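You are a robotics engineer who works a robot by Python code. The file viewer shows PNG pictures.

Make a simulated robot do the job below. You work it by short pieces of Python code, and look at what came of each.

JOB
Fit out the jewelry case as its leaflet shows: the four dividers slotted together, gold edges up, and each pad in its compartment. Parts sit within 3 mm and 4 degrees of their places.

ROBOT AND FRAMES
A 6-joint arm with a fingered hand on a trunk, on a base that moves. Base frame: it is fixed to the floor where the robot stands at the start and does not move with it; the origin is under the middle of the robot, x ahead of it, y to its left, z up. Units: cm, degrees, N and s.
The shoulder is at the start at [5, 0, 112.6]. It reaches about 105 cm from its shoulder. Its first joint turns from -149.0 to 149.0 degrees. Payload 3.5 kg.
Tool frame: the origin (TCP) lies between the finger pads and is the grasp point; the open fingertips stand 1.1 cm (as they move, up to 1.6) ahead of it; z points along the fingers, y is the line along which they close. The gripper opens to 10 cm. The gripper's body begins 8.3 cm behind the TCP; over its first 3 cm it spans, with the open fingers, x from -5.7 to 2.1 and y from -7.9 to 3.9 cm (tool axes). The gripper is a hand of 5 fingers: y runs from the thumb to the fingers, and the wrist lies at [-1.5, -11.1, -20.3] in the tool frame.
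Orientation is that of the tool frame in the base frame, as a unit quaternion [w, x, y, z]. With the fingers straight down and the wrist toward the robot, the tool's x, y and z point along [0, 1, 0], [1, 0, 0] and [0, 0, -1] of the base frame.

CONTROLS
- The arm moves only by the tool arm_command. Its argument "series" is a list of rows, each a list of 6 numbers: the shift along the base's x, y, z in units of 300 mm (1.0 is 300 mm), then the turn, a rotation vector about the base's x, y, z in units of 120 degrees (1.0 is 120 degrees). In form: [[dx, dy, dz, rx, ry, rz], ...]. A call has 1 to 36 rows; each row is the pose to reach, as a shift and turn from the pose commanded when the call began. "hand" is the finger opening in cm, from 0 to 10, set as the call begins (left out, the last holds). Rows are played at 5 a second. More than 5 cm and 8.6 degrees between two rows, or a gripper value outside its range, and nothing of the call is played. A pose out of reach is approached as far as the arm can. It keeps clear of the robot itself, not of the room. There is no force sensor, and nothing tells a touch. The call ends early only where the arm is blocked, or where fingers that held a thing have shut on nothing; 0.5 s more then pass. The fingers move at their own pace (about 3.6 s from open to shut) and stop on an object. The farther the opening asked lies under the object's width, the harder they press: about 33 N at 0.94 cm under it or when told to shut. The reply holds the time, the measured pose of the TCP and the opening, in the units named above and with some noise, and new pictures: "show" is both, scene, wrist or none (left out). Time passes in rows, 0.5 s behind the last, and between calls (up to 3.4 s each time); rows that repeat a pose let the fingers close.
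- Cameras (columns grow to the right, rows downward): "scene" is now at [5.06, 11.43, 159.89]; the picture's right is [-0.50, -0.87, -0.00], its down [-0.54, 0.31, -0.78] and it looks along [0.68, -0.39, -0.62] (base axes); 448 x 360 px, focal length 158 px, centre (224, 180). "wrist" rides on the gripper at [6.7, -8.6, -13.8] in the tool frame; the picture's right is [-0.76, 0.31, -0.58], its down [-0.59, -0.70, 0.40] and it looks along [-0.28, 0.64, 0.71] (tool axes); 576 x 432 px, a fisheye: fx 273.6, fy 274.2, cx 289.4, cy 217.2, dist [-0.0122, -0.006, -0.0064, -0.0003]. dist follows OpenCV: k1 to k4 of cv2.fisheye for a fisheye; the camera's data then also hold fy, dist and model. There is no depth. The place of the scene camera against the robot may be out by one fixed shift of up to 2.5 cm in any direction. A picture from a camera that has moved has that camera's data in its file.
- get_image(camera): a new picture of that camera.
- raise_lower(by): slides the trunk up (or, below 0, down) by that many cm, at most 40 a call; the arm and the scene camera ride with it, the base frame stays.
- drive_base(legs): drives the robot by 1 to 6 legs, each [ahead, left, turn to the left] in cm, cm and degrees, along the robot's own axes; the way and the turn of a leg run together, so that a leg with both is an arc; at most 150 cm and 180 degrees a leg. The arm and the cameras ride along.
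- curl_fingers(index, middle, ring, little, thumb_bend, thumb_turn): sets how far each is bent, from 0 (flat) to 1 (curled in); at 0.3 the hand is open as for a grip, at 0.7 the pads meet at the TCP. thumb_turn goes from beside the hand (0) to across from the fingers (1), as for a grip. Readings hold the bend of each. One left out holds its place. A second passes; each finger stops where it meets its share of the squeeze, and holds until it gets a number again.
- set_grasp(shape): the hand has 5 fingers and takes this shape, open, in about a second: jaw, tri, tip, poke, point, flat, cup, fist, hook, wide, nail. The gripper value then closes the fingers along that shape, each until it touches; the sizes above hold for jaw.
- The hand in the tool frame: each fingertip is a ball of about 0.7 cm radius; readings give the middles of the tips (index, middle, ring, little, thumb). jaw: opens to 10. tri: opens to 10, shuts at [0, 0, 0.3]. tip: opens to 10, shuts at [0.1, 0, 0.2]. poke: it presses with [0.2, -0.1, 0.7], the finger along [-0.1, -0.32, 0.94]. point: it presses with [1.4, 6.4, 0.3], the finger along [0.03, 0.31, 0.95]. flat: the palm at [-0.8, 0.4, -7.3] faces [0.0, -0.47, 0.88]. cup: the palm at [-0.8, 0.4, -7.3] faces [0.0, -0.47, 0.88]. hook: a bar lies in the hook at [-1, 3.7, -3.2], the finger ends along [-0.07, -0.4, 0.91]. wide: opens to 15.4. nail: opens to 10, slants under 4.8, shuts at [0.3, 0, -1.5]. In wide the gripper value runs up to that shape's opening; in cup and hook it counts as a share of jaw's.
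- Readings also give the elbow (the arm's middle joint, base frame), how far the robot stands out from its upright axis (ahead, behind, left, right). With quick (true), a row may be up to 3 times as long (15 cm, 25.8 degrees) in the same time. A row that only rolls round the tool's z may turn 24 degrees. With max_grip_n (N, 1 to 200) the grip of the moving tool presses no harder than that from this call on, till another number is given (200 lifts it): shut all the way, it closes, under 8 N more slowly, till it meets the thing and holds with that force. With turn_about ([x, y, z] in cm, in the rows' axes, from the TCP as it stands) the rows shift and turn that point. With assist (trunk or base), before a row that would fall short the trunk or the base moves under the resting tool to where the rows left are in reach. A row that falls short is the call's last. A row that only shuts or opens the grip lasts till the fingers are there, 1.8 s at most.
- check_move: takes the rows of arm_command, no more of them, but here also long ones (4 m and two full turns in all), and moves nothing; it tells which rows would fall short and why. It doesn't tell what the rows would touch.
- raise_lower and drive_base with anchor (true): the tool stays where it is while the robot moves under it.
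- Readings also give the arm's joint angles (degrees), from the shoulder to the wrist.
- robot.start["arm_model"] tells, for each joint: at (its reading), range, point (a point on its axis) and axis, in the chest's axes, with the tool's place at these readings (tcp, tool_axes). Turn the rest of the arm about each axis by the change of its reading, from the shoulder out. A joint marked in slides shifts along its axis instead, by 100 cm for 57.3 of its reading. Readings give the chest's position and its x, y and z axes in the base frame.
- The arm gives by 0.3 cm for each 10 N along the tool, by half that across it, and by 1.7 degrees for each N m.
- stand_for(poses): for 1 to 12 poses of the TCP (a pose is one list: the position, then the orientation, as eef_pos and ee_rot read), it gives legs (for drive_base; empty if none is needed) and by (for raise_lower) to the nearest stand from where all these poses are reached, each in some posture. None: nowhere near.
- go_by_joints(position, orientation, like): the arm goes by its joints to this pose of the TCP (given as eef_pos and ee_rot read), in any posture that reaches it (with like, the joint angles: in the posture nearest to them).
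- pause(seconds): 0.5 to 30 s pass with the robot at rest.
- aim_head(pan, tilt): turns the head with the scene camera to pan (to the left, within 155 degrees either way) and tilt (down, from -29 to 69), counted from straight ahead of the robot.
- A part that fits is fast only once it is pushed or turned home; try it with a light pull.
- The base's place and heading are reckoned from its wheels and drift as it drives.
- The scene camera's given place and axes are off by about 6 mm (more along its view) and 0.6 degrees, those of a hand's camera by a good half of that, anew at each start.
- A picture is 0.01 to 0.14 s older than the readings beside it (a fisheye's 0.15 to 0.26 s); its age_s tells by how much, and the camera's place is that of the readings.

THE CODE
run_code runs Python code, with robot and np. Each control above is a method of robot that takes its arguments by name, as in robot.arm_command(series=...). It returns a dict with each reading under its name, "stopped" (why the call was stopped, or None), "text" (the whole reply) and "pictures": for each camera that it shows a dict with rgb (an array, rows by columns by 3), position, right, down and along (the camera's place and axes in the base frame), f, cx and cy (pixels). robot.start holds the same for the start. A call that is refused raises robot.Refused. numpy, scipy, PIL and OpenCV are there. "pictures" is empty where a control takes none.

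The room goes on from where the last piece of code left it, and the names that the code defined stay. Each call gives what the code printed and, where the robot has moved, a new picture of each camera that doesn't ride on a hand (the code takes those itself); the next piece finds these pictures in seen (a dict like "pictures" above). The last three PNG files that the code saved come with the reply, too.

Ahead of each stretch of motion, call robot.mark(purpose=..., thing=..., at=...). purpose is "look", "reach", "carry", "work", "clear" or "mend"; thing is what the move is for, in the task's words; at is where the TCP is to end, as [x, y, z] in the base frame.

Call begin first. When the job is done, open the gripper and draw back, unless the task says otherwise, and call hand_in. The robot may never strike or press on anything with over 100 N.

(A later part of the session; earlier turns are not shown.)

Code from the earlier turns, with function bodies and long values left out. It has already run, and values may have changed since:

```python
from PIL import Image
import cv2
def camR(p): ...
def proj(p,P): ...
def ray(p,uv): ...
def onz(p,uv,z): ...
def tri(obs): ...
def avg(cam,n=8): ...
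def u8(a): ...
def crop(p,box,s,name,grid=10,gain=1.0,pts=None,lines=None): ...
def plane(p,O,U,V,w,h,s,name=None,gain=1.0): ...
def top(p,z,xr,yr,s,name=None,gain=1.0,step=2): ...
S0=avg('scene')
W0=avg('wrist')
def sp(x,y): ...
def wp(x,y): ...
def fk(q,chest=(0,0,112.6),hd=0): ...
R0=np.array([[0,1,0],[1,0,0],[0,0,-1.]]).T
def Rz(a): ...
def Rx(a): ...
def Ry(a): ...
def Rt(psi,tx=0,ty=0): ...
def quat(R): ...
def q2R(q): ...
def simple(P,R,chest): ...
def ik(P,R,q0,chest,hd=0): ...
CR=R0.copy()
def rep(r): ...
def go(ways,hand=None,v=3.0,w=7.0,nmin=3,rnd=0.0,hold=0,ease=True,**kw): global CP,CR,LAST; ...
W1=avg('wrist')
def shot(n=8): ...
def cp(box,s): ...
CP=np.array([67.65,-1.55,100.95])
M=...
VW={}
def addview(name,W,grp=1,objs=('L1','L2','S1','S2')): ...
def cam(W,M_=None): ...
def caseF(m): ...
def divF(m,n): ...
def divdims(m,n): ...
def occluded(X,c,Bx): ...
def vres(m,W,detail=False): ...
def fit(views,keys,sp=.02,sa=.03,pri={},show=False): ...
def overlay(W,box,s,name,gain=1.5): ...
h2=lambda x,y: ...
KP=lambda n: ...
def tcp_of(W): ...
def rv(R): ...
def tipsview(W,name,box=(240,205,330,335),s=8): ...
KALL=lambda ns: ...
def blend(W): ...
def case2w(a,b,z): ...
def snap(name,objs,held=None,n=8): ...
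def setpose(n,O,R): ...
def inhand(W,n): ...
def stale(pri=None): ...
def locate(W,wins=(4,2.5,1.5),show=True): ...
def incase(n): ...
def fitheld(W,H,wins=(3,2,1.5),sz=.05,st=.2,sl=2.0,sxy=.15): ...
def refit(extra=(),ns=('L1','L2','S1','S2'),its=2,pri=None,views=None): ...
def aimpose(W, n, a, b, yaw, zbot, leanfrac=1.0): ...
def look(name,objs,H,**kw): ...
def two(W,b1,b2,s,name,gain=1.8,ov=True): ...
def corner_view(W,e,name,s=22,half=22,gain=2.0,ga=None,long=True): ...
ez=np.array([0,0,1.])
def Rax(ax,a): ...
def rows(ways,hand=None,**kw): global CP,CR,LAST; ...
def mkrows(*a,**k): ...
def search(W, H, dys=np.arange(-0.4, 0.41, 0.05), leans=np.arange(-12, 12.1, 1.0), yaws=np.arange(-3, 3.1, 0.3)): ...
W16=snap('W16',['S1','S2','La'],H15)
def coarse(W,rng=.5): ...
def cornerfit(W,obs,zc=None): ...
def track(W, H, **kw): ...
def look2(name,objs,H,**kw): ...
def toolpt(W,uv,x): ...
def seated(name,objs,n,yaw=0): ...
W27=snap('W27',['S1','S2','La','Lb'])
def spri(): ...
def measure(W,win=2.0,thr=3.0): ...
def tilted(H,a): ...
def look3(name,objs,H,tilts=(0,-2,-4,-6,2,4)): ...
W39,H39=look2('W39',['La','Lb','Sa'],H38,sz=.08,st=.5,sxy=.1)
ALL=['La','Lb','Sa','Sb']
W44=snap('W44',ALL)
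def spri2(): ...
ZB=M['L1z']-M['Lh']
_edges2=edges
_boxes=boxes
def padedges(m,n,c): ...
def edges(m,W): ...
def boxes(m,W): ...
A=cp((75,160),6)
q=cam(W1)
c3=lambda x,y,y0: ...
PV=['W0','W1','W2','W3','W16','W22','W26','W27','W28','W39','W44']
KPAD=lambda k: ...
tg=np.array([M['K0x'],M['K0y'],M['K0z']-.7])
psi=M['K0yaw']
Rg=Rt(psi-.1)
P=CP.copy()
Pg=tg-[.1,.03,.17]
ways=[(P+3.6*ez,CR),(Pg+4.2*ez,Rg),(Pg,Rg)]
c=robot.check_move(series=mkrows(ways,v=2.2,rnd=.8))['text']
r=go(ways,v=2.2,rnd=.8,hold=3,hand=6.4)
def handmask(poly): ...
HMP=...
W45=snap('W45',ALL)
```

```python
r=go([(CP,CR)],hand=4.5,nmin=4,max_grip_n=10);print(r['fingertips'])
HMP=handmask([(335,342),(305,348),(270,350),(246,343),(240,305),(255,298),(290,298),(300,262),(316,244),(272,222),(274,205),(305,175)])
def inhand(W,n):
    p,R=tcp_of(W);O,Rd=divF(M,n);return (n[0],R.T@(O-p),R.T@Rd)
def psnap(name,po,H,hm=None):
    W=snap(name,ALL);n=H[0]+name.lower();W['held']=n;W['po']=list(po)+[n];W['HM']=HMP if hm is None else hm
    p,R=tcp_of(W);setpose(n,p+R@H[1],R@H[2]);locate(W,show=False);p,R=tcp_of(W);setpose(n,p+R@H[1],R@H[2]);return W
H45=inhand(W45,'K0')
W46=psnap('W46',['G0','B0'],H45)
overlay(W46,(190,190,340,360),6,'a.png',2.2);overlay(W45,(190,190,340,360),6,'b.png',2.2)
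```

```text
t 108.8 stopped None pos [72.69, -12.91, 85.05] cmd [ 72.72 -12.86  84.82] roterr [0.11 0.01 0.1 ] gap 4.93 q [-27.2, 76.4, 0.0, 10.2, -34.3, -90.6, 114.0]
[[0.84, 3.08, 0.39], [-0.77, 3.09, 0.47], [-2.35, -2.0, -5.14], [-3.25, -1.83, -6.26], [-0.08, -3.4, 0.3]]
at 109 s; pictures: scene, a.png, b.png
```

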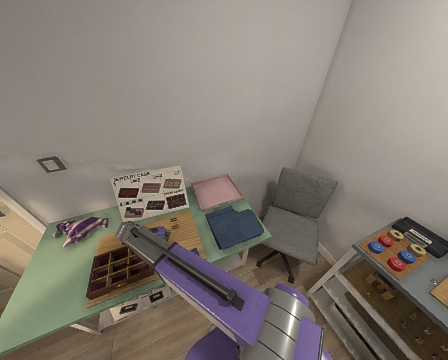

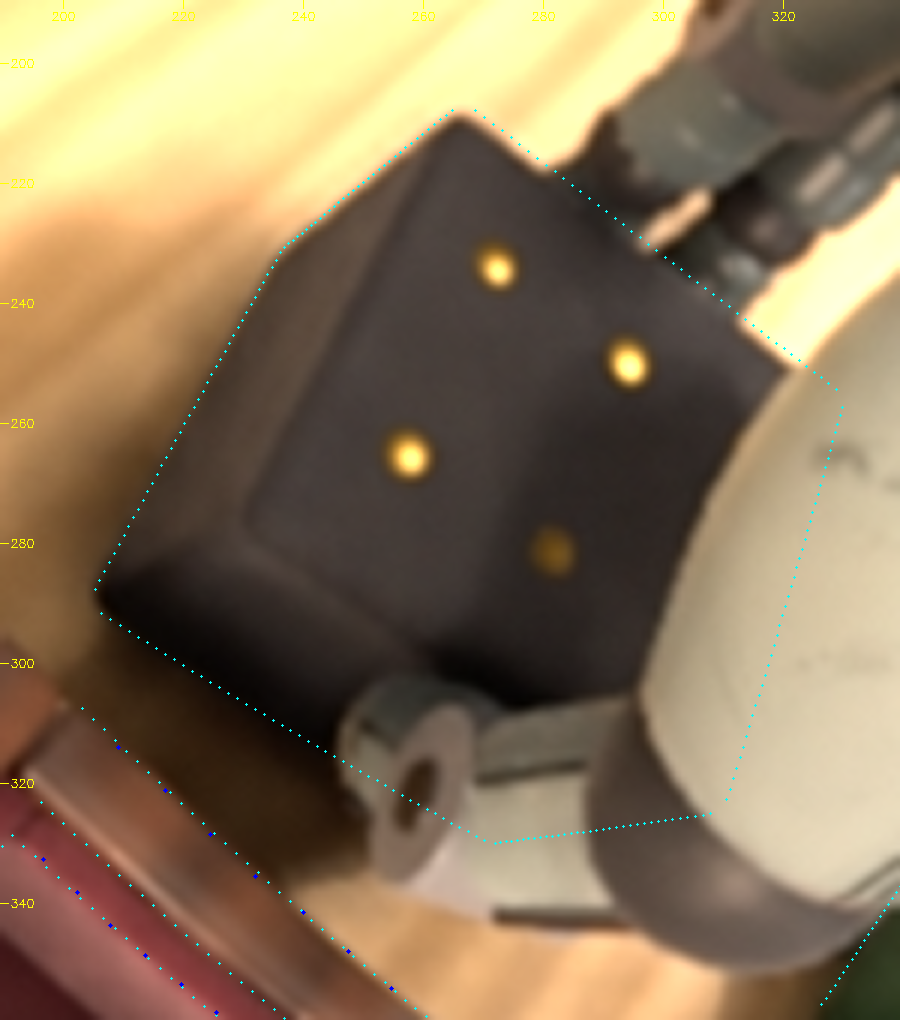

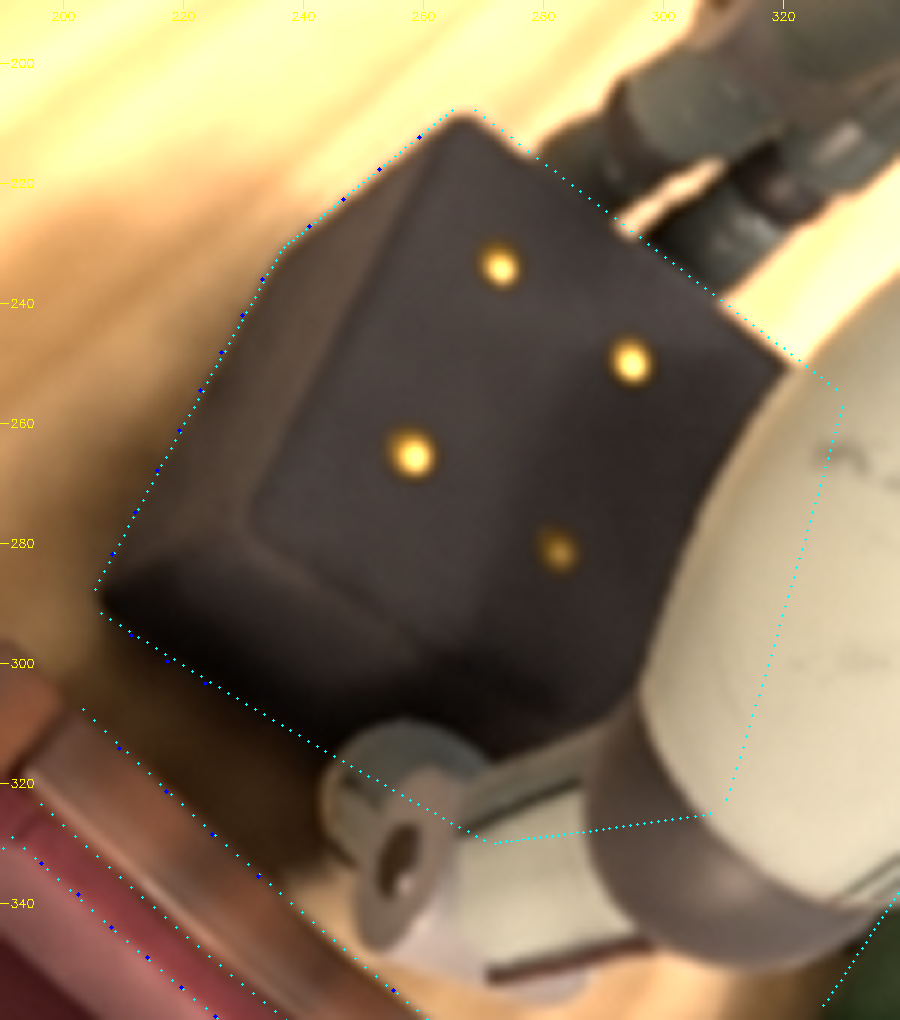

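```python
def padaim(W,n,a,b,zbot):
    Od,Rd=divF(M,n);Rg=Rz(M['cyaw']);Og=case2w(a,b,M['zr']+zbot+M[n[0]+'h']);dR=Rg@Rd.T;p,R=tcp_of(W)
    return W['CP']+Og+dR@(p-Od)-p,dR@W['CR']
ia=M['HA']-M['tw']-M['tl'];ib=M['HB']-M['tw']-M['tl']
CT={'K':((2.21+.2+ia)/2,(5.79+.2+ib)/2),'G':((2.21-3.3)/2,(5.79-2.58)/2),'B':((-3.29-.2-ia)/2,(-2.58-.2-ib)/2)};print(CT)
Rc=Rz(M['cyaw']);ea,eb=Rc[:,0],Rc[:,1]
Pt,Rtg=padaim(W46,'Kw46',*CT['K'],.45);print(Pt,rv(Rtg@R0.T))
robot.mark(purpose='carry',thing='black pad',at=[float(Pt[0]),float(Pt[1]),87.0])
P=CP.copy();up=np.array([P[0],P[1],Pt[2]+1.3])
ways=[(up,CR),(up*.08+Pt*.92+1.0*ez,Rz(-5)@Rtg),(Pt,Rtg)]
c=robot.check_move(series=mkrows(ways,v=2.5,w=7.5,rnd=.7))['text'];print(c);assert c.startswith('every')
r=go(ways,v=2.5,w=7.5,rnd=.7,hold=3);print(r['fingertips'])
W47=psnap('W47',['G0','B0'],H45)
def padcase(n):
    O,R=caseF(M);Od,Rd=divF(M,n);k=n[0];c=np.array([*CT[k],M['zr']])
    print(n,'bottom off',R.T@(Od-Rd[:,2]*M[k+'h']-O)-c,'top off',R.T@(Od-O)-c,'rot',rv(R.T@Rd))
padcase('Kw47')
overlay(W47,(160,170,350,360),6,'a.png',2.2);overlay(W47,(0,60,460,432),3,'b.png',1.5)
```

```text
{'K': (5.218612465247361, 8.996282542235402), 'G': (-0.5449999999999999, 1.605), 'B': (-5.758612465247361, -7.391282542235402)}
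[74.87 14.91 89.9 ] [-0.   -0.05 -6.09]
every row is in reach
fingertips at the last pose, as now bent (base frame): [[78.1, 15.3, 89.7], [77.9, 13.7, 89.7], [72.7, 12.7, 95.2], [72.8, 11.8, 96.2], [71.5, 15.2, 89.7]]
t 112.7 stopped None pos [74.94, 14.87, 89.99] cmd [74.87 14.91 89.9 ] roterr [ 0.01  0.05 -0.07] gap 4.92 q [-42.1, 81.4, 0.0, 12.3, -31.5, -59.0, 59.7]
[[0.84, 3.08, 0.39], [-0.77, 3.09, 0.47], [-2.34, -1.91, -5.49], [-3.24, -1.79, -6.32], [-0.08, -3.4, 0.3]]
Kw47 bottom off [ 0.   -0.02  0.47] top off [-0.02 -0.04  4.97] rot [ 0.24 -0.28 -0.19]
at 113 s; pictures: scene, a.png, b.png
```

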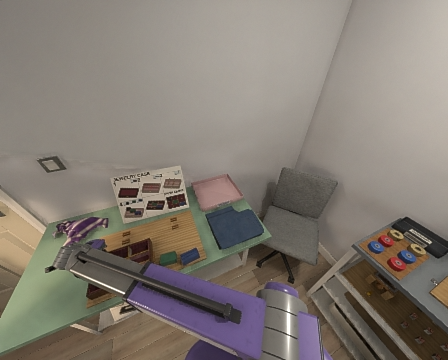

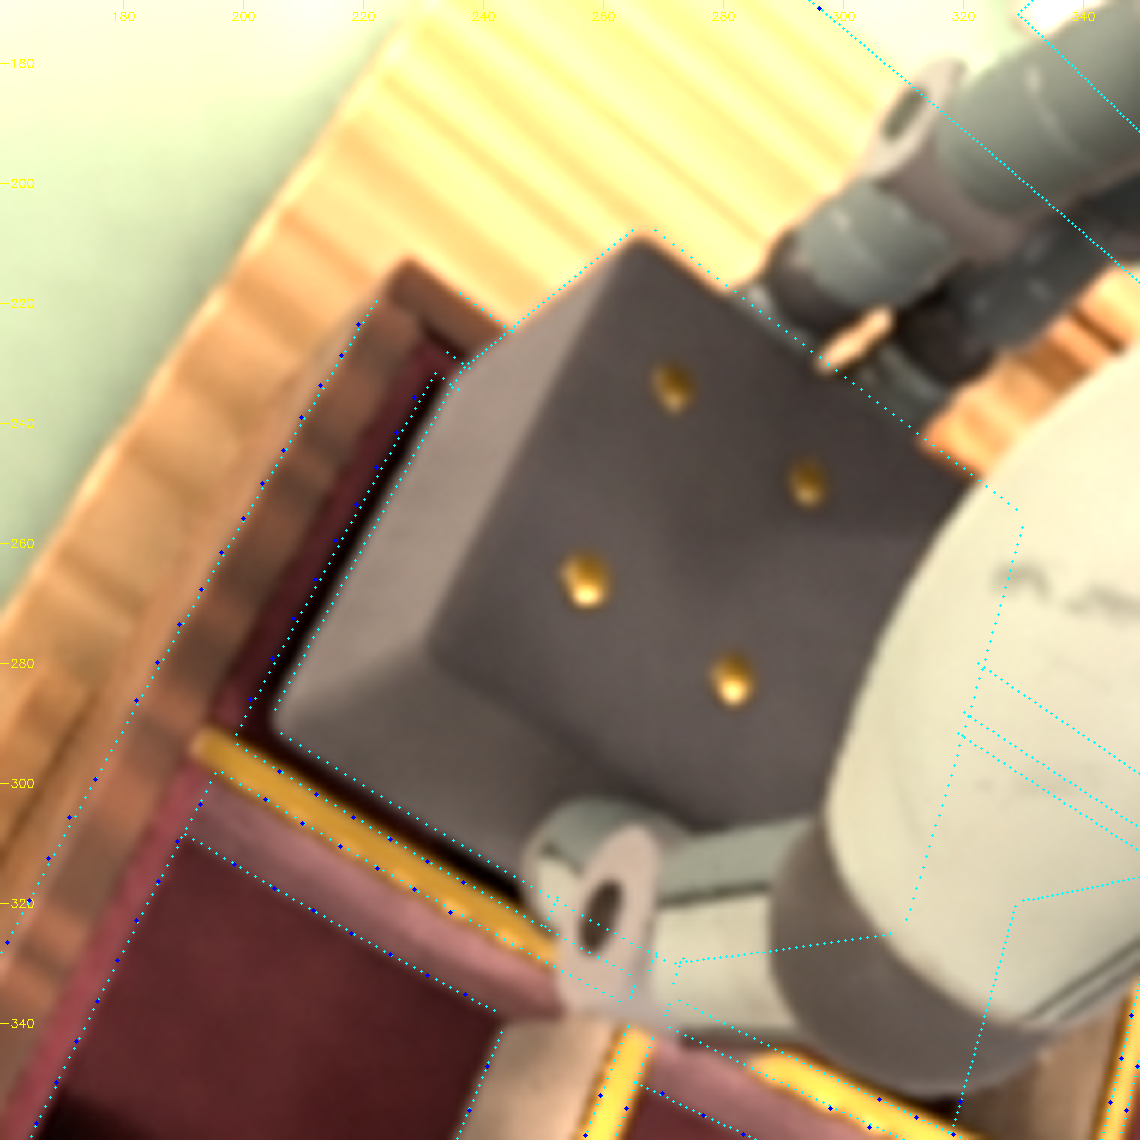

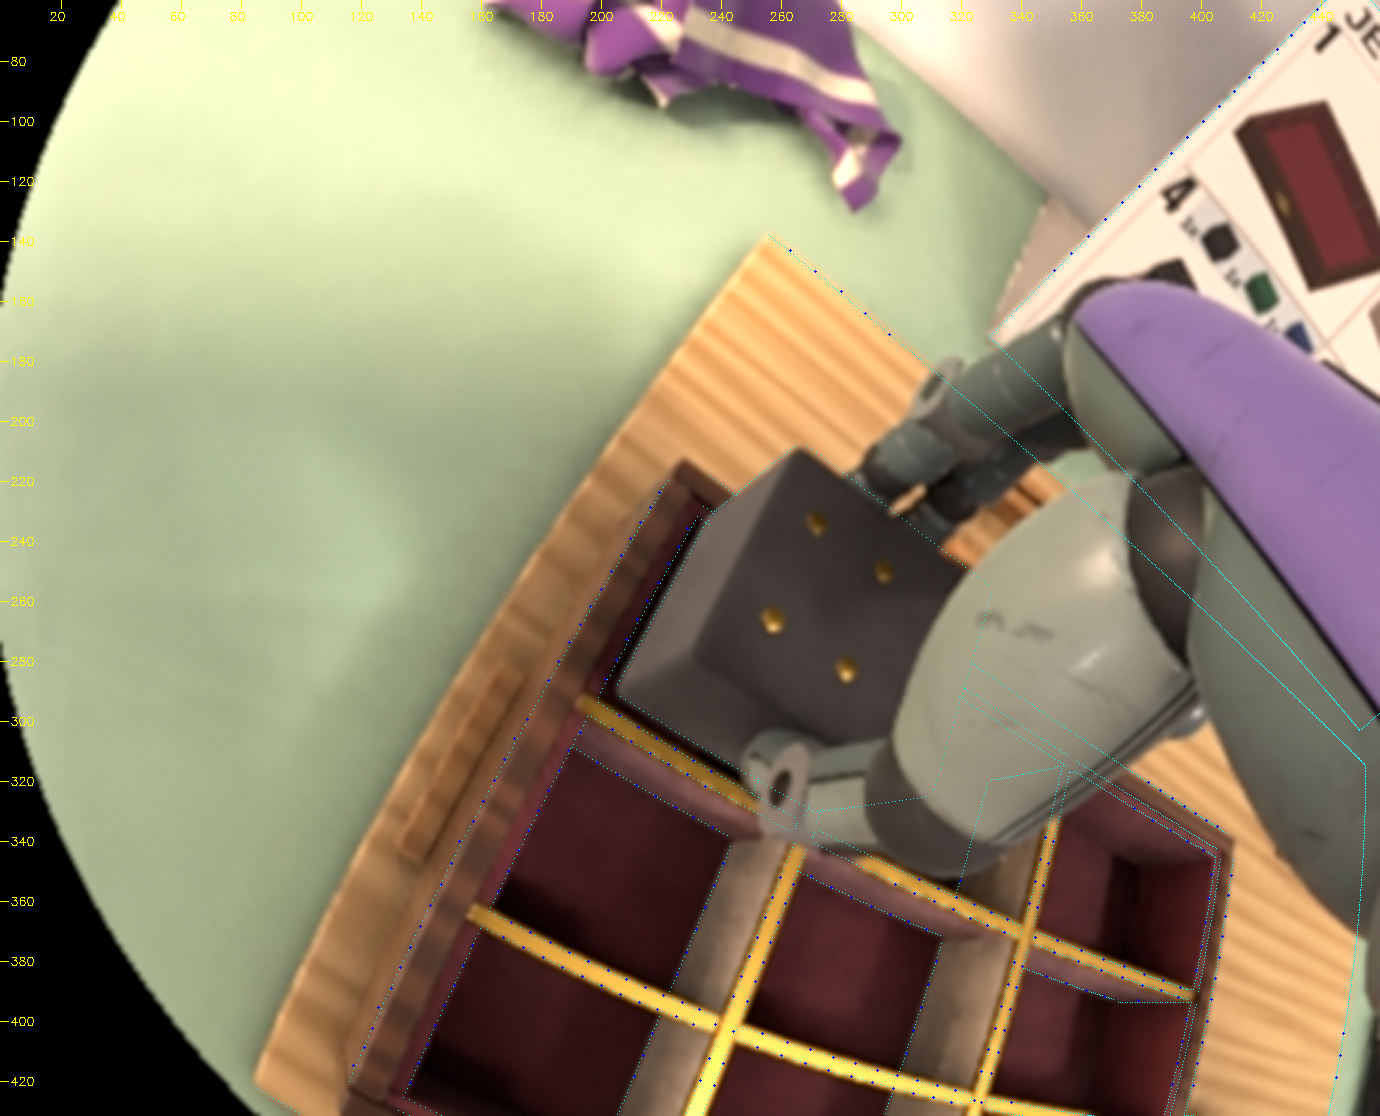

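```python
def shift(Wa,Wb,box):
    x0,y0,x1,y1=box;f=lambda W:cv2.GaussianBlur(np.log(W['rgb'].mean(2)+8),(0,0),.7)-cv2.GaussianBlur(np.log(W['rgb'].mean(2)+8),(0,0),3)
    a=f(Wa)[y0:y1,x0:x1];b=f(Wb)[y0-10:y1+10,x0-10:x1+10];m=cv2.matchTemplate(b,a,cv2.TM_CCOEFF_NORMED);j,i=np.unravel_index(m.argmax(),m.shape)
    sub=lambda u,v,w:0.5*(u-w)/(u-2*v+w)
    if 0<i<20 and 0<j<20: return np.array([i-10+sub(*m[j,i-1:i+2]),j-10+sub(*m[j-1:j+2,i]),m.max()])
    return np.array([i-10,j-10,m.max()])
p,_=tcp_of(W47);print(p)
P=CP.copy()+.015*ea
r=go([(P-1.25*ez,CR)],v=.8,hold=2)
W48=psnap('W48',['G0','B0'],H45);padcase('Kw48');s=shift(W47,W48,(245,225,300,292));print(s)
if np.abs(s[:2]).max()<1.5:
    r=go([(P-(p[2]-87.17)*ez,CR)],v=.8,hold=1)
    W49=psnap('W49',['G0','B0'],H45);padcase('Kw49');print(shift(W47,W49,(245,225,300,292)))
    overlay(W49,(160,170,350,360),6,'a.png',2.0)
else: overlay(W48,(160,170,350,360),6,'a.png',2.0)
```

```text
[74.88 14.84 90.05]
t 114.0 stopped None pos [74.88, 14.72, 88.78] cmd [74.88 14.91 88.65] roterr [ 0.01  0.05 -0.07] gap 4.92 q [-42.0, 80.3, 0.0, 12.3, -31.8, -58.1, 60.3]
Kw48 bottom off [-0.04 -0.06 -0.83] top off [-0.03 -0.07  3.67] rot [ 0.23  0.15 -0.19]
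[0.05 0.02 0.98]
t 115.4 stopped None pos [75.02, 14.79, 87.1] cmd [74.88 14.91 87.02] roterr [ 0.01  0.05 -0.07] gap 4.92 q [-42.0, 79.1, 0.0, 12.5, -32.3, -57.0, 61.1]
Kw49 bottom off [ 0.02 -0.01 -2.33] top off [ 0.03 -0.03  2.17] rot [ 0.24  0.12 -0.19]
[-0.26 -0.22  0.9 ]
at 115 s; pictures: scene, a.png
```

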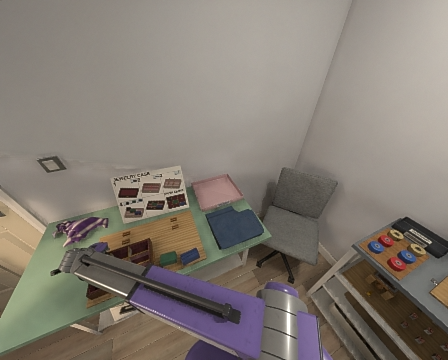

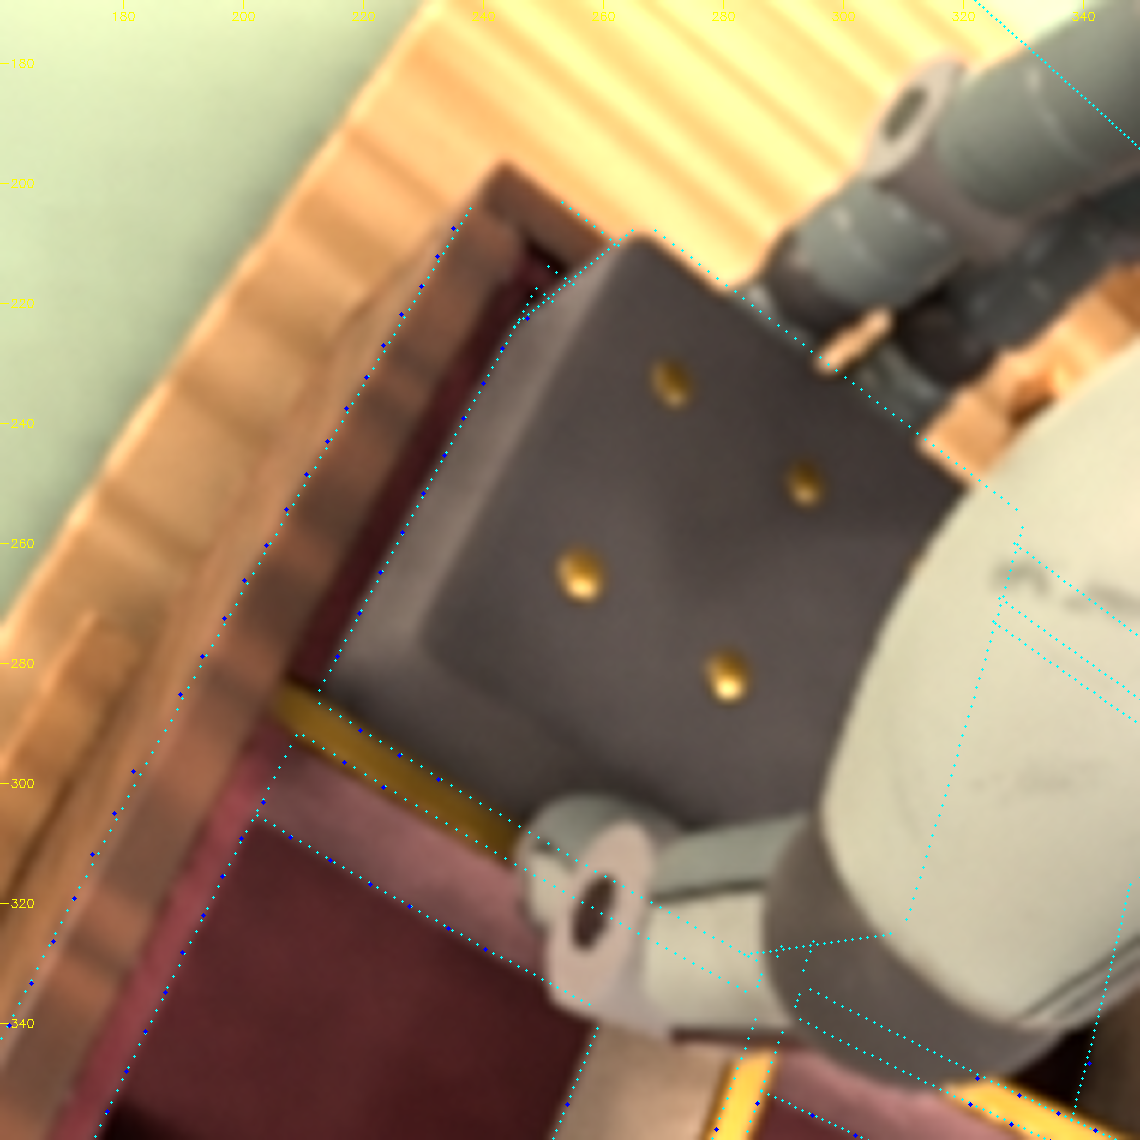

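```python
robot.mark(purpose='clear',thing='black pad',at=[74.9,14.8,90])
r=go([(CP+.15*ez,CR)],hand=6.2,nmin=2,hold=1);print(r['fingertips'])
M['zf']=M['Laz']-M['Lh']
setpose('K1',case2w(*CT['K'],M['zf']+M['Kh']),Rz(M['cyaw']))
HMO=handmask([(335,345),(305,354),(270,358),(244,350),(238,305),(255,298),(290,298),(300,262),(316,244),(272,226),(274,205),(305,172)])
W50=snap('W50',ALL);W50['HM']=HMO;W50['po']=['K1','G0','B0'];locate(W50)
print({k:v for k,v in vres(M,W50,True).items() if k[:2]=='K1'})
O,R=divF(M,'K0');ST=[R.T@(onz(cam(W45),cp((190,190),6)(*uv),M['K0z']+.05)-O) for uv in [(500,267),(631,362),(412,454),(559,552)]];print(ST)
O,R=divF(M,'K1')
overlay(W50,(160,170,350,360),6,'a.png',2.0);crop(cam(W50),(200,200,320,320),7,'b.png',gain=2,pts=[O+R@s for s in ST])
```

```text
t 117.4 stopped None pos [74.92, 14.85, 87.17] cmd [74.88 14.91 87.17] roterr [ 0.01  0.05 -0.07] gap 6.2 q [-42.0, 79.2, 0.0, 12.5, -32.2, -57.1, 61.0]
[[0.95, 3.77, 0.46], [-0.84, 3.86, 0.4], [-2.45, -1.71, -4.15], [-3.29, -1.66, -4.91], [0.08, -3.99, 0.29]]
{'W50': (304, 0.12)}

W50 [ 0.04  0.01  0.14  0.12  0.11 -0.05]
{'K1p111': (7, 0.32)}
[array([1.13, 1.76, 0.05]), array([ 1.15, -0.01,  0.05]), array([-1.23,  1.78,  0.05]), array([-1.22, -0.02,  0.05])]
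at 117 s; pictures: scene, a.png, b.png
```

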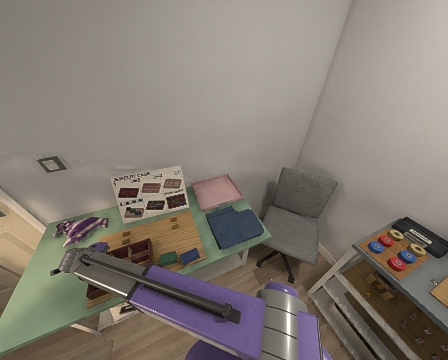

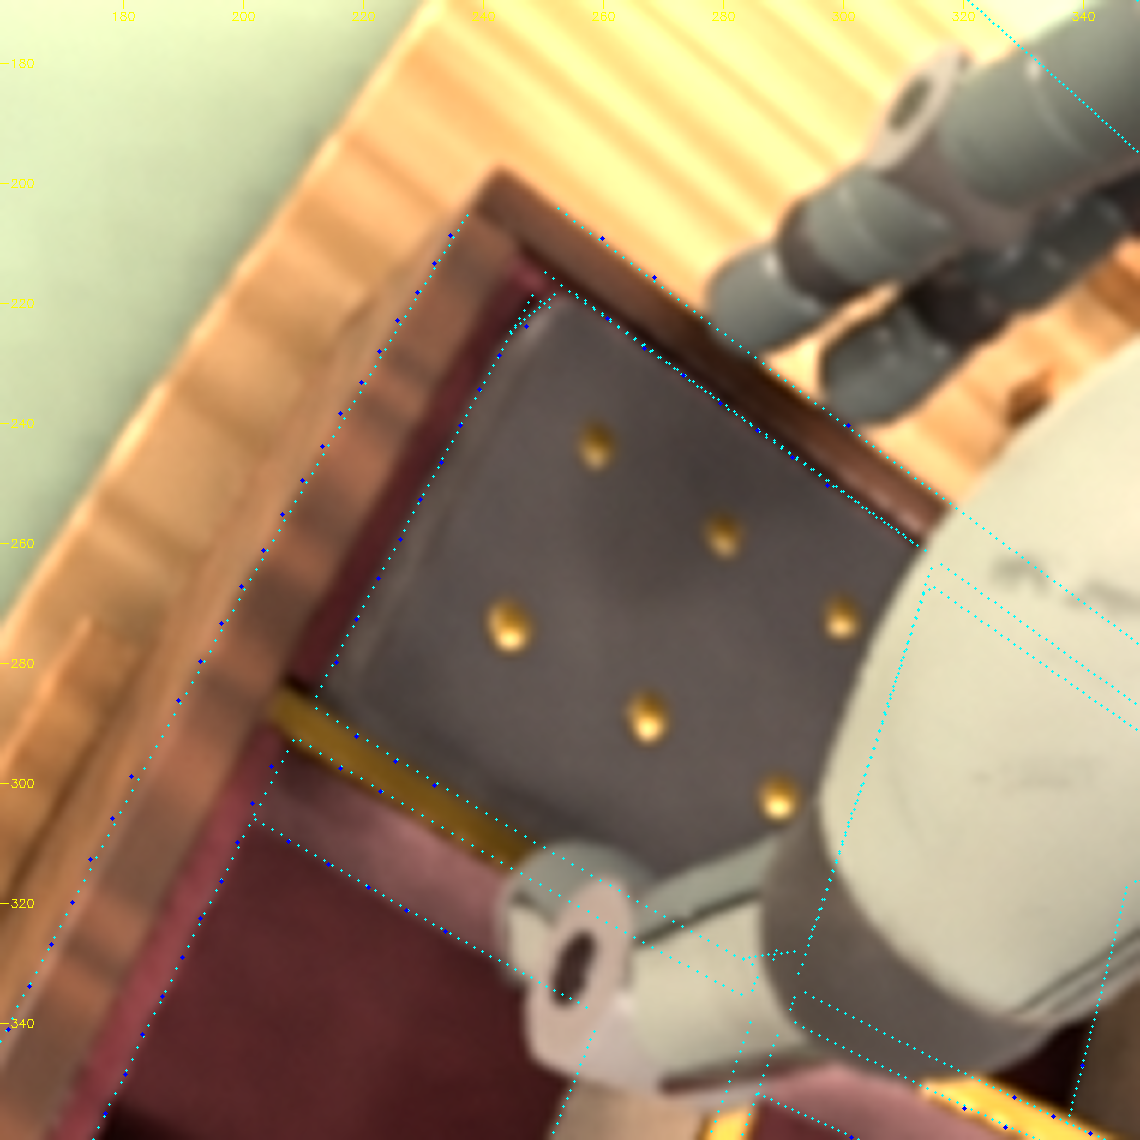

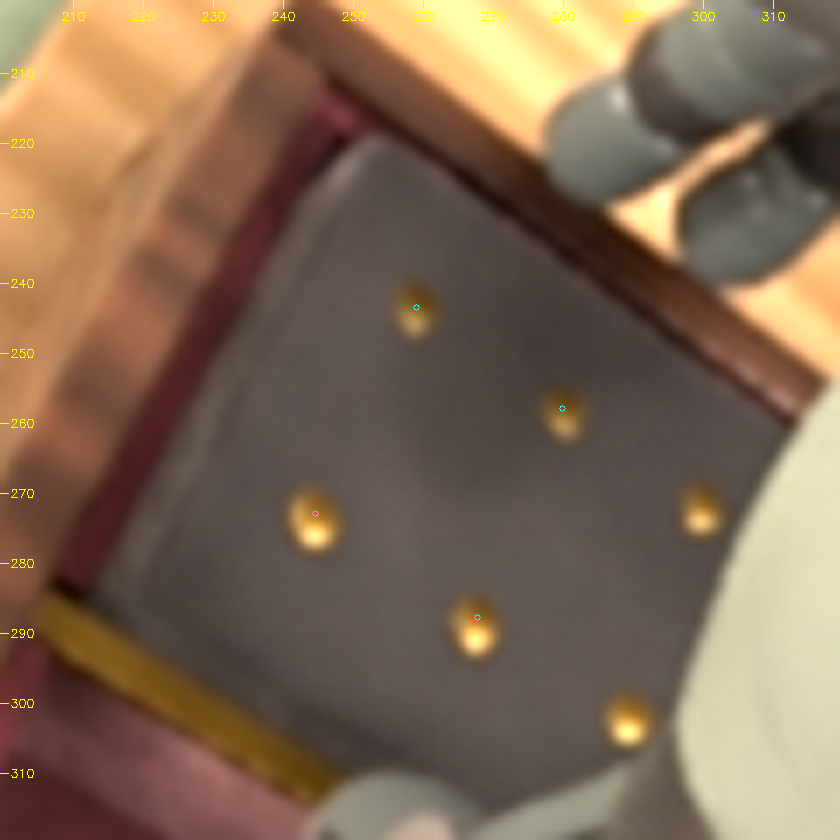

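```python
a=top(cam(W16),0,(-110,60),(-120,50),4,gain=1.2,step=10);b=top(S0,0,(-110,60),(-120,50),4,gain=1.4,step=10)
for im in (a,b):
    cv2.circle(im,(int((50+22)*4),int((60+8)*4)),33*4,(0,255,255),1);cv2.circle(im,(int((50+31.8)*4),int((60-8)*4)),31*4,(255,255,0),1)
Image.fromarray(np.hstack([a,b])).save('a.png')
for ch in [(-9,-31.8,120.9),(-8,-22,120.9)]:
    print({k:tuple(map(float,simple(P,Rt(a),ch))) for k,(P,a) in {'g':((61.2,-13.7,84.8),-13.7),'gup':((61.2,-13.7,92),-13.7),'b':((57.1,-23.6,84.8),-1),'bup':((57.1,-23.6,92),-1),'gp':((68.3,8.2,87),-6),'bp':((62.2,-.2,91),-6),'out':((62,-5,100),-6)}.items()})
```

```text
{'g': (59.5, 45.8), 'gup': (58.0, 52.0), 'b': (52.9, 36.3), 'bup': (51.2, 43.9), 'gp': (74.1, 52.7), 'bp': (64.0, 52.9), 'out': (60.9, 58.7)}
{'g': (56.2, 41.2), 'gup': (54.6, 48.0), 'b': (51.5, 35.2), 'bup': (49.8, 43.1), 'gp': (68.5, 49.0), 'bp': (58.9, 49.0), 'out': (56.3, 55.8)}
at 117 s; pictures: a.png
```

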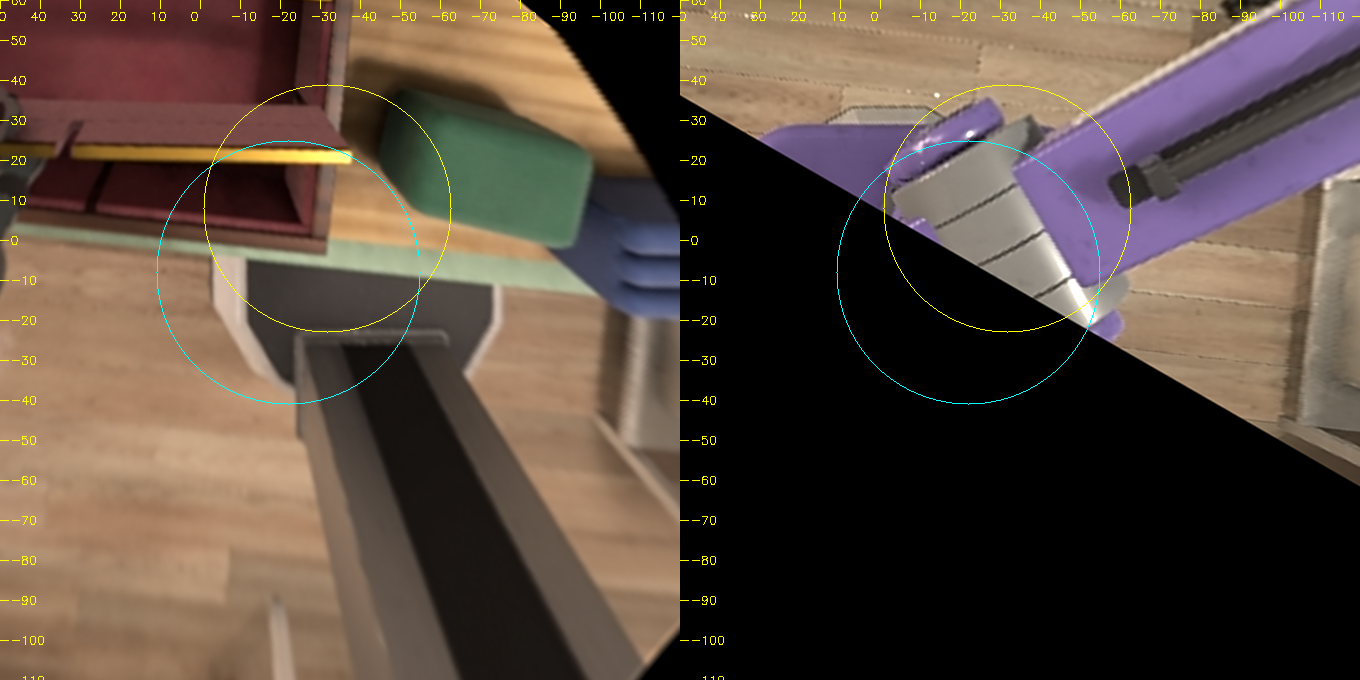

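```python
tg=np.array([M['G0x'],M['G0y'],M['G0z']-.9])
robot.mark(purpose='reach',thing='green pad',at=[float(x) for x in tg])
P=CP.copy()
r=go([(P+2.5*ez,CR),((66.5,-2.5,92),Rt(-10.5))],v=2.8,rnd=.8,hand=6.2)
r=robot.drive_base(legs=[[-16.5,0,0]],anchor=True);print(r['text']);LAST=r
GRP=2;M.update(o2x=0.,o2y=0.,o2a=0.)
W51=snap('W51',ALL);W51['HM']=HMO;W51['po']=['K1','G0','B0'];coarse(W51,.7);locate(W51,wins=(3,2,1.5))
print(tcp_of(W51)[0],rv(tcp_of(W51)[1]@CR.T))
overlay(W51,(0,60,460,432),3,'a.png')
```

```text
t 119.8 stopped None pos [66.38, -2.63, 92.0] cmd [66.5 -2.5 92. ] roterr [0.01 0.16 0.27] gap 6.2 q [-34.8, 80.7, 0.0, 2.4, -30.6, -56.9, 56.9]
t: 123.6
eef_pos: [66.42, -2.6, 92.07]
ee_rot: [-0.001, 0.767, 0.641, -0.002]
finger_gap: 6.2
shape: tri
bend: [0.46, 0.45, 0.94, 0.96, 0.45, 0.99]
fingertips: [[0.95, 3.77, 0.46], [-0.84, 3.86, 0.4], [-2.45, -1.71, -4.15], [-3.29, -1.66, -4.91], [-0.04, -3.87, 0.32]]
joint angles: [-26.5, 82.8, 0.0, 10.5, -26.3, -54.9, 47.0]
elbow: [46.3, -6.43, 113.62]
trunk travel left (down, up): [-70.4, 0.6]
robot x, y, heading: [-8.4, -32.44, 0.4]
stands out: [81.7, 32.7, 39.3, 31.0]
chest position: [-8.43, -31.92, 120.86]
chest axes: [[1.0, 0.0077, -0.0008], [-0.0077, 1.0, -0.0014], [0.0008, 0.0014, 1.0]]
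head pan, tilt: [-29.9, 38.6]
coarse [ 5.53 -0.1  -0.1   0.1 ]
{'W51': (634, 0.15)}

W51 [-0.11 -0.06  0.06 -0.06 -0.02 -0.12]
[66.37 -2.67 92.12] [-0.1   0.24  0.19]
at 124 s; pictures: scene, a.png
```

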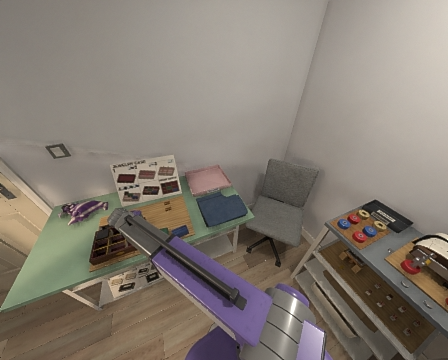

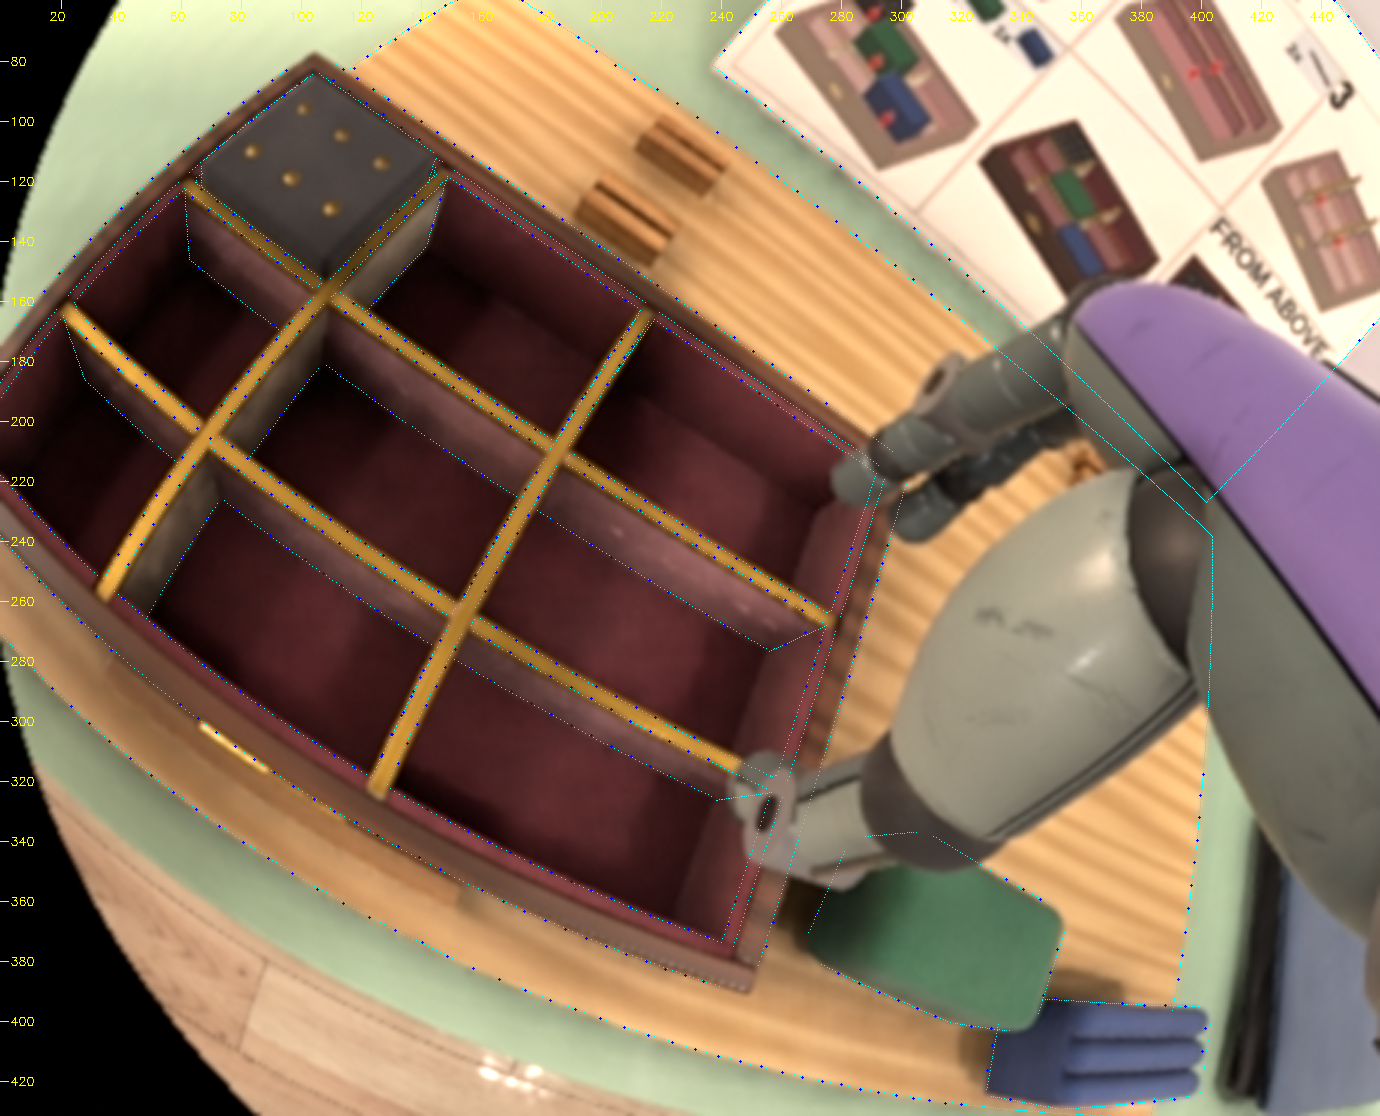

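```python
for i,k in ((0,'o2x'),(1,'o2y')): M[k]=M[f'W51_{i}']*.7;M[f'W51_{i}']*=.3
M['o2a']=-.1;M['W51_5']+=.1
p,R=tcp_of(W51)
tg=np.array([M['G0x'],M['G0y'],M['G0z']-.85]);Pg=CP+tg-p;Rg=Rt(M['G0yaw']-.2)
r=go([(Pg+4*ez,Rg),(Pg,Rg)],v=2.2,rnd=.8,hold=3)
W52=snap('W52',ALL);W52['HM']=HMO;W52['po']=['K1','G0','B0'];locate(W52)
H52=inhand(W52,'G0');print(H52)
overlay(W52,(160,170,350,360),6,'a.png',1.8)
if np.abs(H52[1][:2]).max()<.3 and -1.1<H52[1][2]<-.65:
    r=go([(CP,CR)],hand=4.0,nmin=4,max_grip_n=10);print(r['fingertips'])
    W53=psnap('W53',['K1','B0'],H52)
    overlay(W53,(160,170,350,360),6,'b.png',1.8)
```

```text
t 126.3 stopped None pos [61.16, -13.63, 84.76] cmd [ 61.29 -13.52  84.75] roterr [-0.05  0.25  0.54] gap 6.2 q [-19.5, 74.6, 0.0, 6.3, -27.3, -45.9, 47.5]
{'W52': (440, 0.22)}

W52 [ 0.12 -0.07  0.01  0.02 -0.04  0.09]
('G', array([ 0.05, -0.03, -0.96]), array([[-0.01,  1.  , -0.  ],
       [ 1.  ,  0.01, -0.  ],
       [-0.  , -0.  , -1.  ]]))
t 128.1 stopped None pos [61.17, -13.63, 84.77] cmd [ 61.29 -13.52  84.75] roterr [-0.05  0.25  0.54] gap 4.5 q [-19.5, 74.6, 0.0, 6.3, -27.3, -45.9, 47.4]
[[0.82, 2.79, 0.37], [-0.9, 2.86, 0.42], [-2.31, -1.93, -5.13], [-3.09, -1.74, -6.02], [0.15, -3.2, 0.33]]
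at 128 s; pictures: scene, a.png, b.png
```

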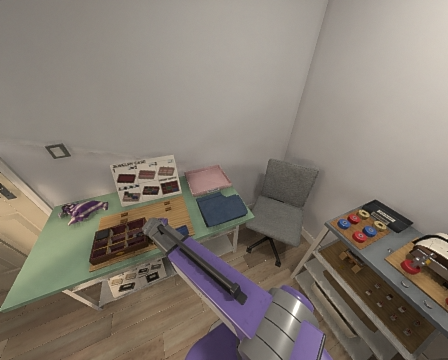

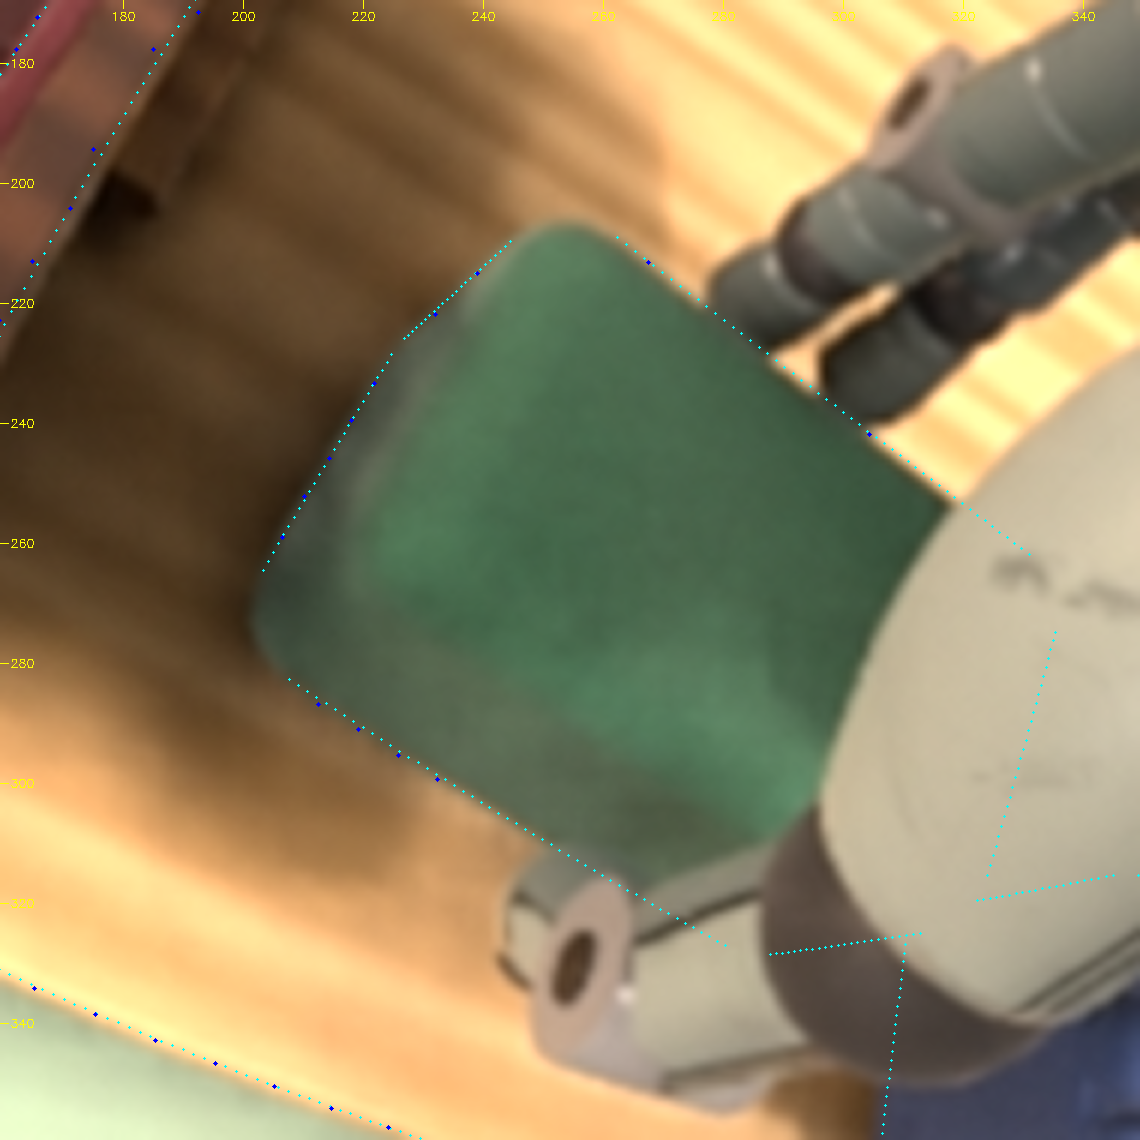

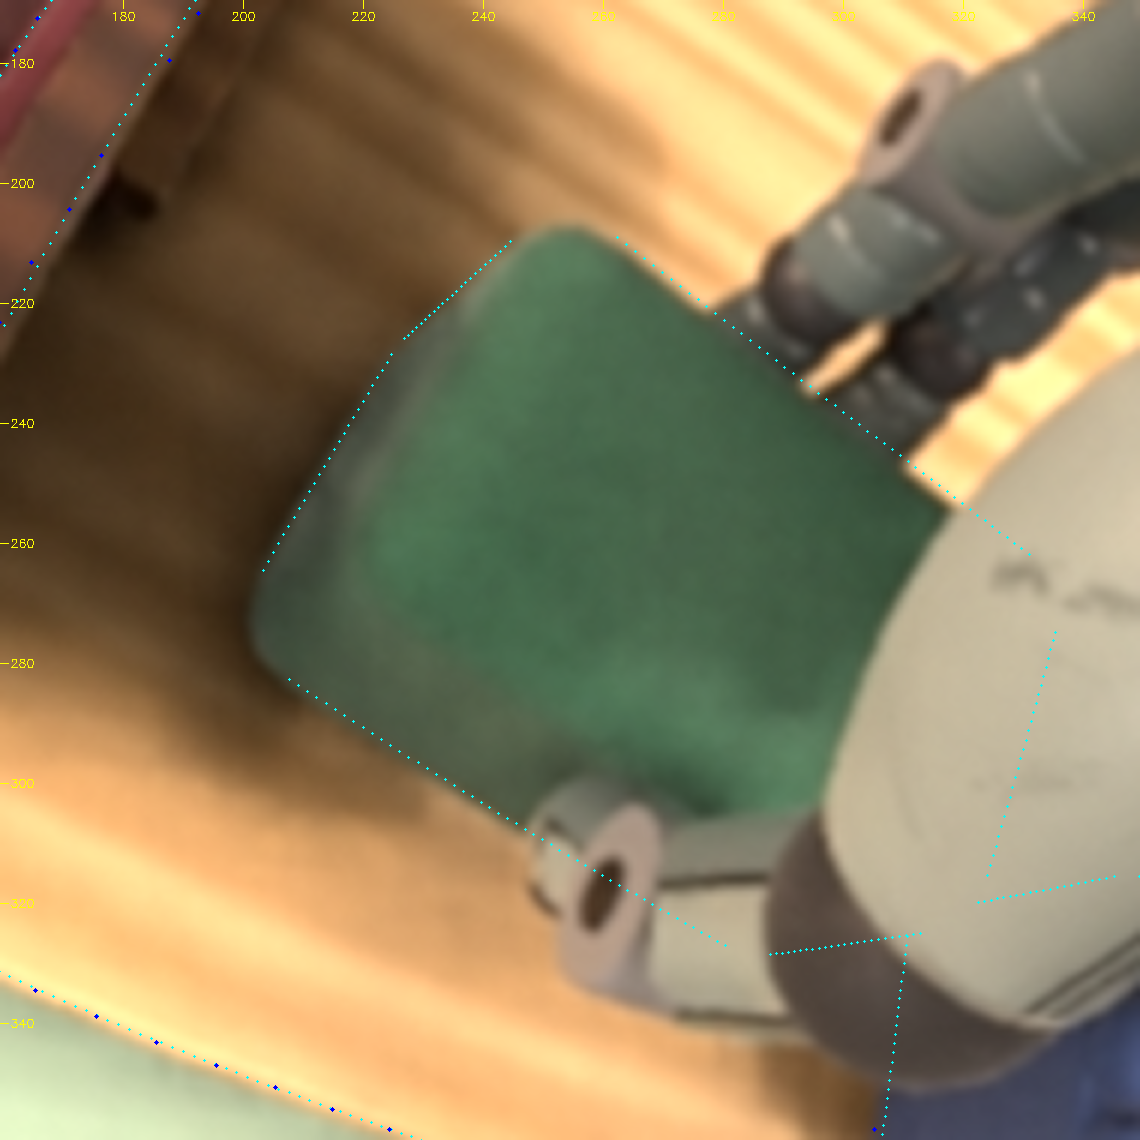

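```python
def padfit(W,H,wins=(3,2,1.5),sx=.1,sz=.03,sr=.7):
    n=W['held'];p,R=tcp_of(W);setpose(n,p+R@H[1],R@H[2])
    pri={n+'x':(M[n+'x'],sx),n+'y':(M[n+'y'],sx),n+'z':(M[n+'z'],sz),n+'yaw':(M[n+'yaw'],1.5*sr),n+'lean':(M[n+'lean'],sr),n+'tilt':(M[n+'tilt'],sr)}
    for win in wins: measure(W,win);fit([W['name']],KP(n),sp=.15,sa=.2,pri=pri)
    h=inhand(W,n);print('in hand',h[1],rv(h[2]@H[2].T),{k:v for k,v in vres(M,W,True).items() if k.startswith(n)});return h
H53=padfit(W53,H52,sr=.3)
Pt,Rtg=padaim(W53,'Gw53',*CT['G'],.2);print(Pt,rv(Rtg@R0.T))
robot.mark(purpose='carry',thing='green pad',at=[float(Pt[0]),float(Pt[1]),86.7])
P=CP.copy();up=np.array([P[0],P[1],Pt[2]+1.6])
ways=[(up,CR),(up*.06+Pt*.94+1.1*ez,Rtg),(Pt,Rtg)]
r=go(ways,v=2.4,w=7.5,rnd=.6,hold=3);print(r['fingertips'])
W54=psnap('W54',['K1','B0'],H53);padcase('Gw54');H54=padfit(W54,H53);padcase('Gw54')
overlay(W54,(160,170,350,360),6,'a.png',2.0)
```

```text
in hand [ 0.04 -0.1  -0.96] [0.04 0.02 0.06] {'Gw53p010': (5, 0.06), 'Gw53p111': (1, -0.32), 'Gw53p100': (4, 0.45), 'Gw53p211': (2, -0.31)}
[68.5   8.37 89.63] [-0.03 -0.04 -6.12]
t 131.8 stopped None pos [68.27, 8.29, 89.73] cmd [68.5   8.37 89.63] roterr [0.12 0.12 0.29] gap 4.48 q [-32.9, 81.6, 0.0, 14.5, -27.6, -54.6, 49.8]
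[[0.82, 2.79, 0.37], [-0.9, 2.86, 0.42], [-2.34, -2.01, -5.39], [-3.17, -1.75, -6.22], [-0.02, -3.27, 0.36]]
Gw54 bottom off [-0.04  0.04  0.23] top off [-0.04  0.04  4.75] rot [ 0.04 -0.04 -0.21]
in hand [ 0.02 -0.11 -0.97] [0.06 0.17 0.29] {'Gw54p010': (5, 0.08), 'Gw54p111': (3, -0.02), 'Gw54p100': (4, 0.03), 'Gw54p211': (2, -0.37)}
Gw54 bottom off [-0.06  0.04  0.23] top off [-0.05  0.02  4.75] rot [ 0.21  0.02 -0.5 ]
at 132 s; pictures: scene, a.png
```

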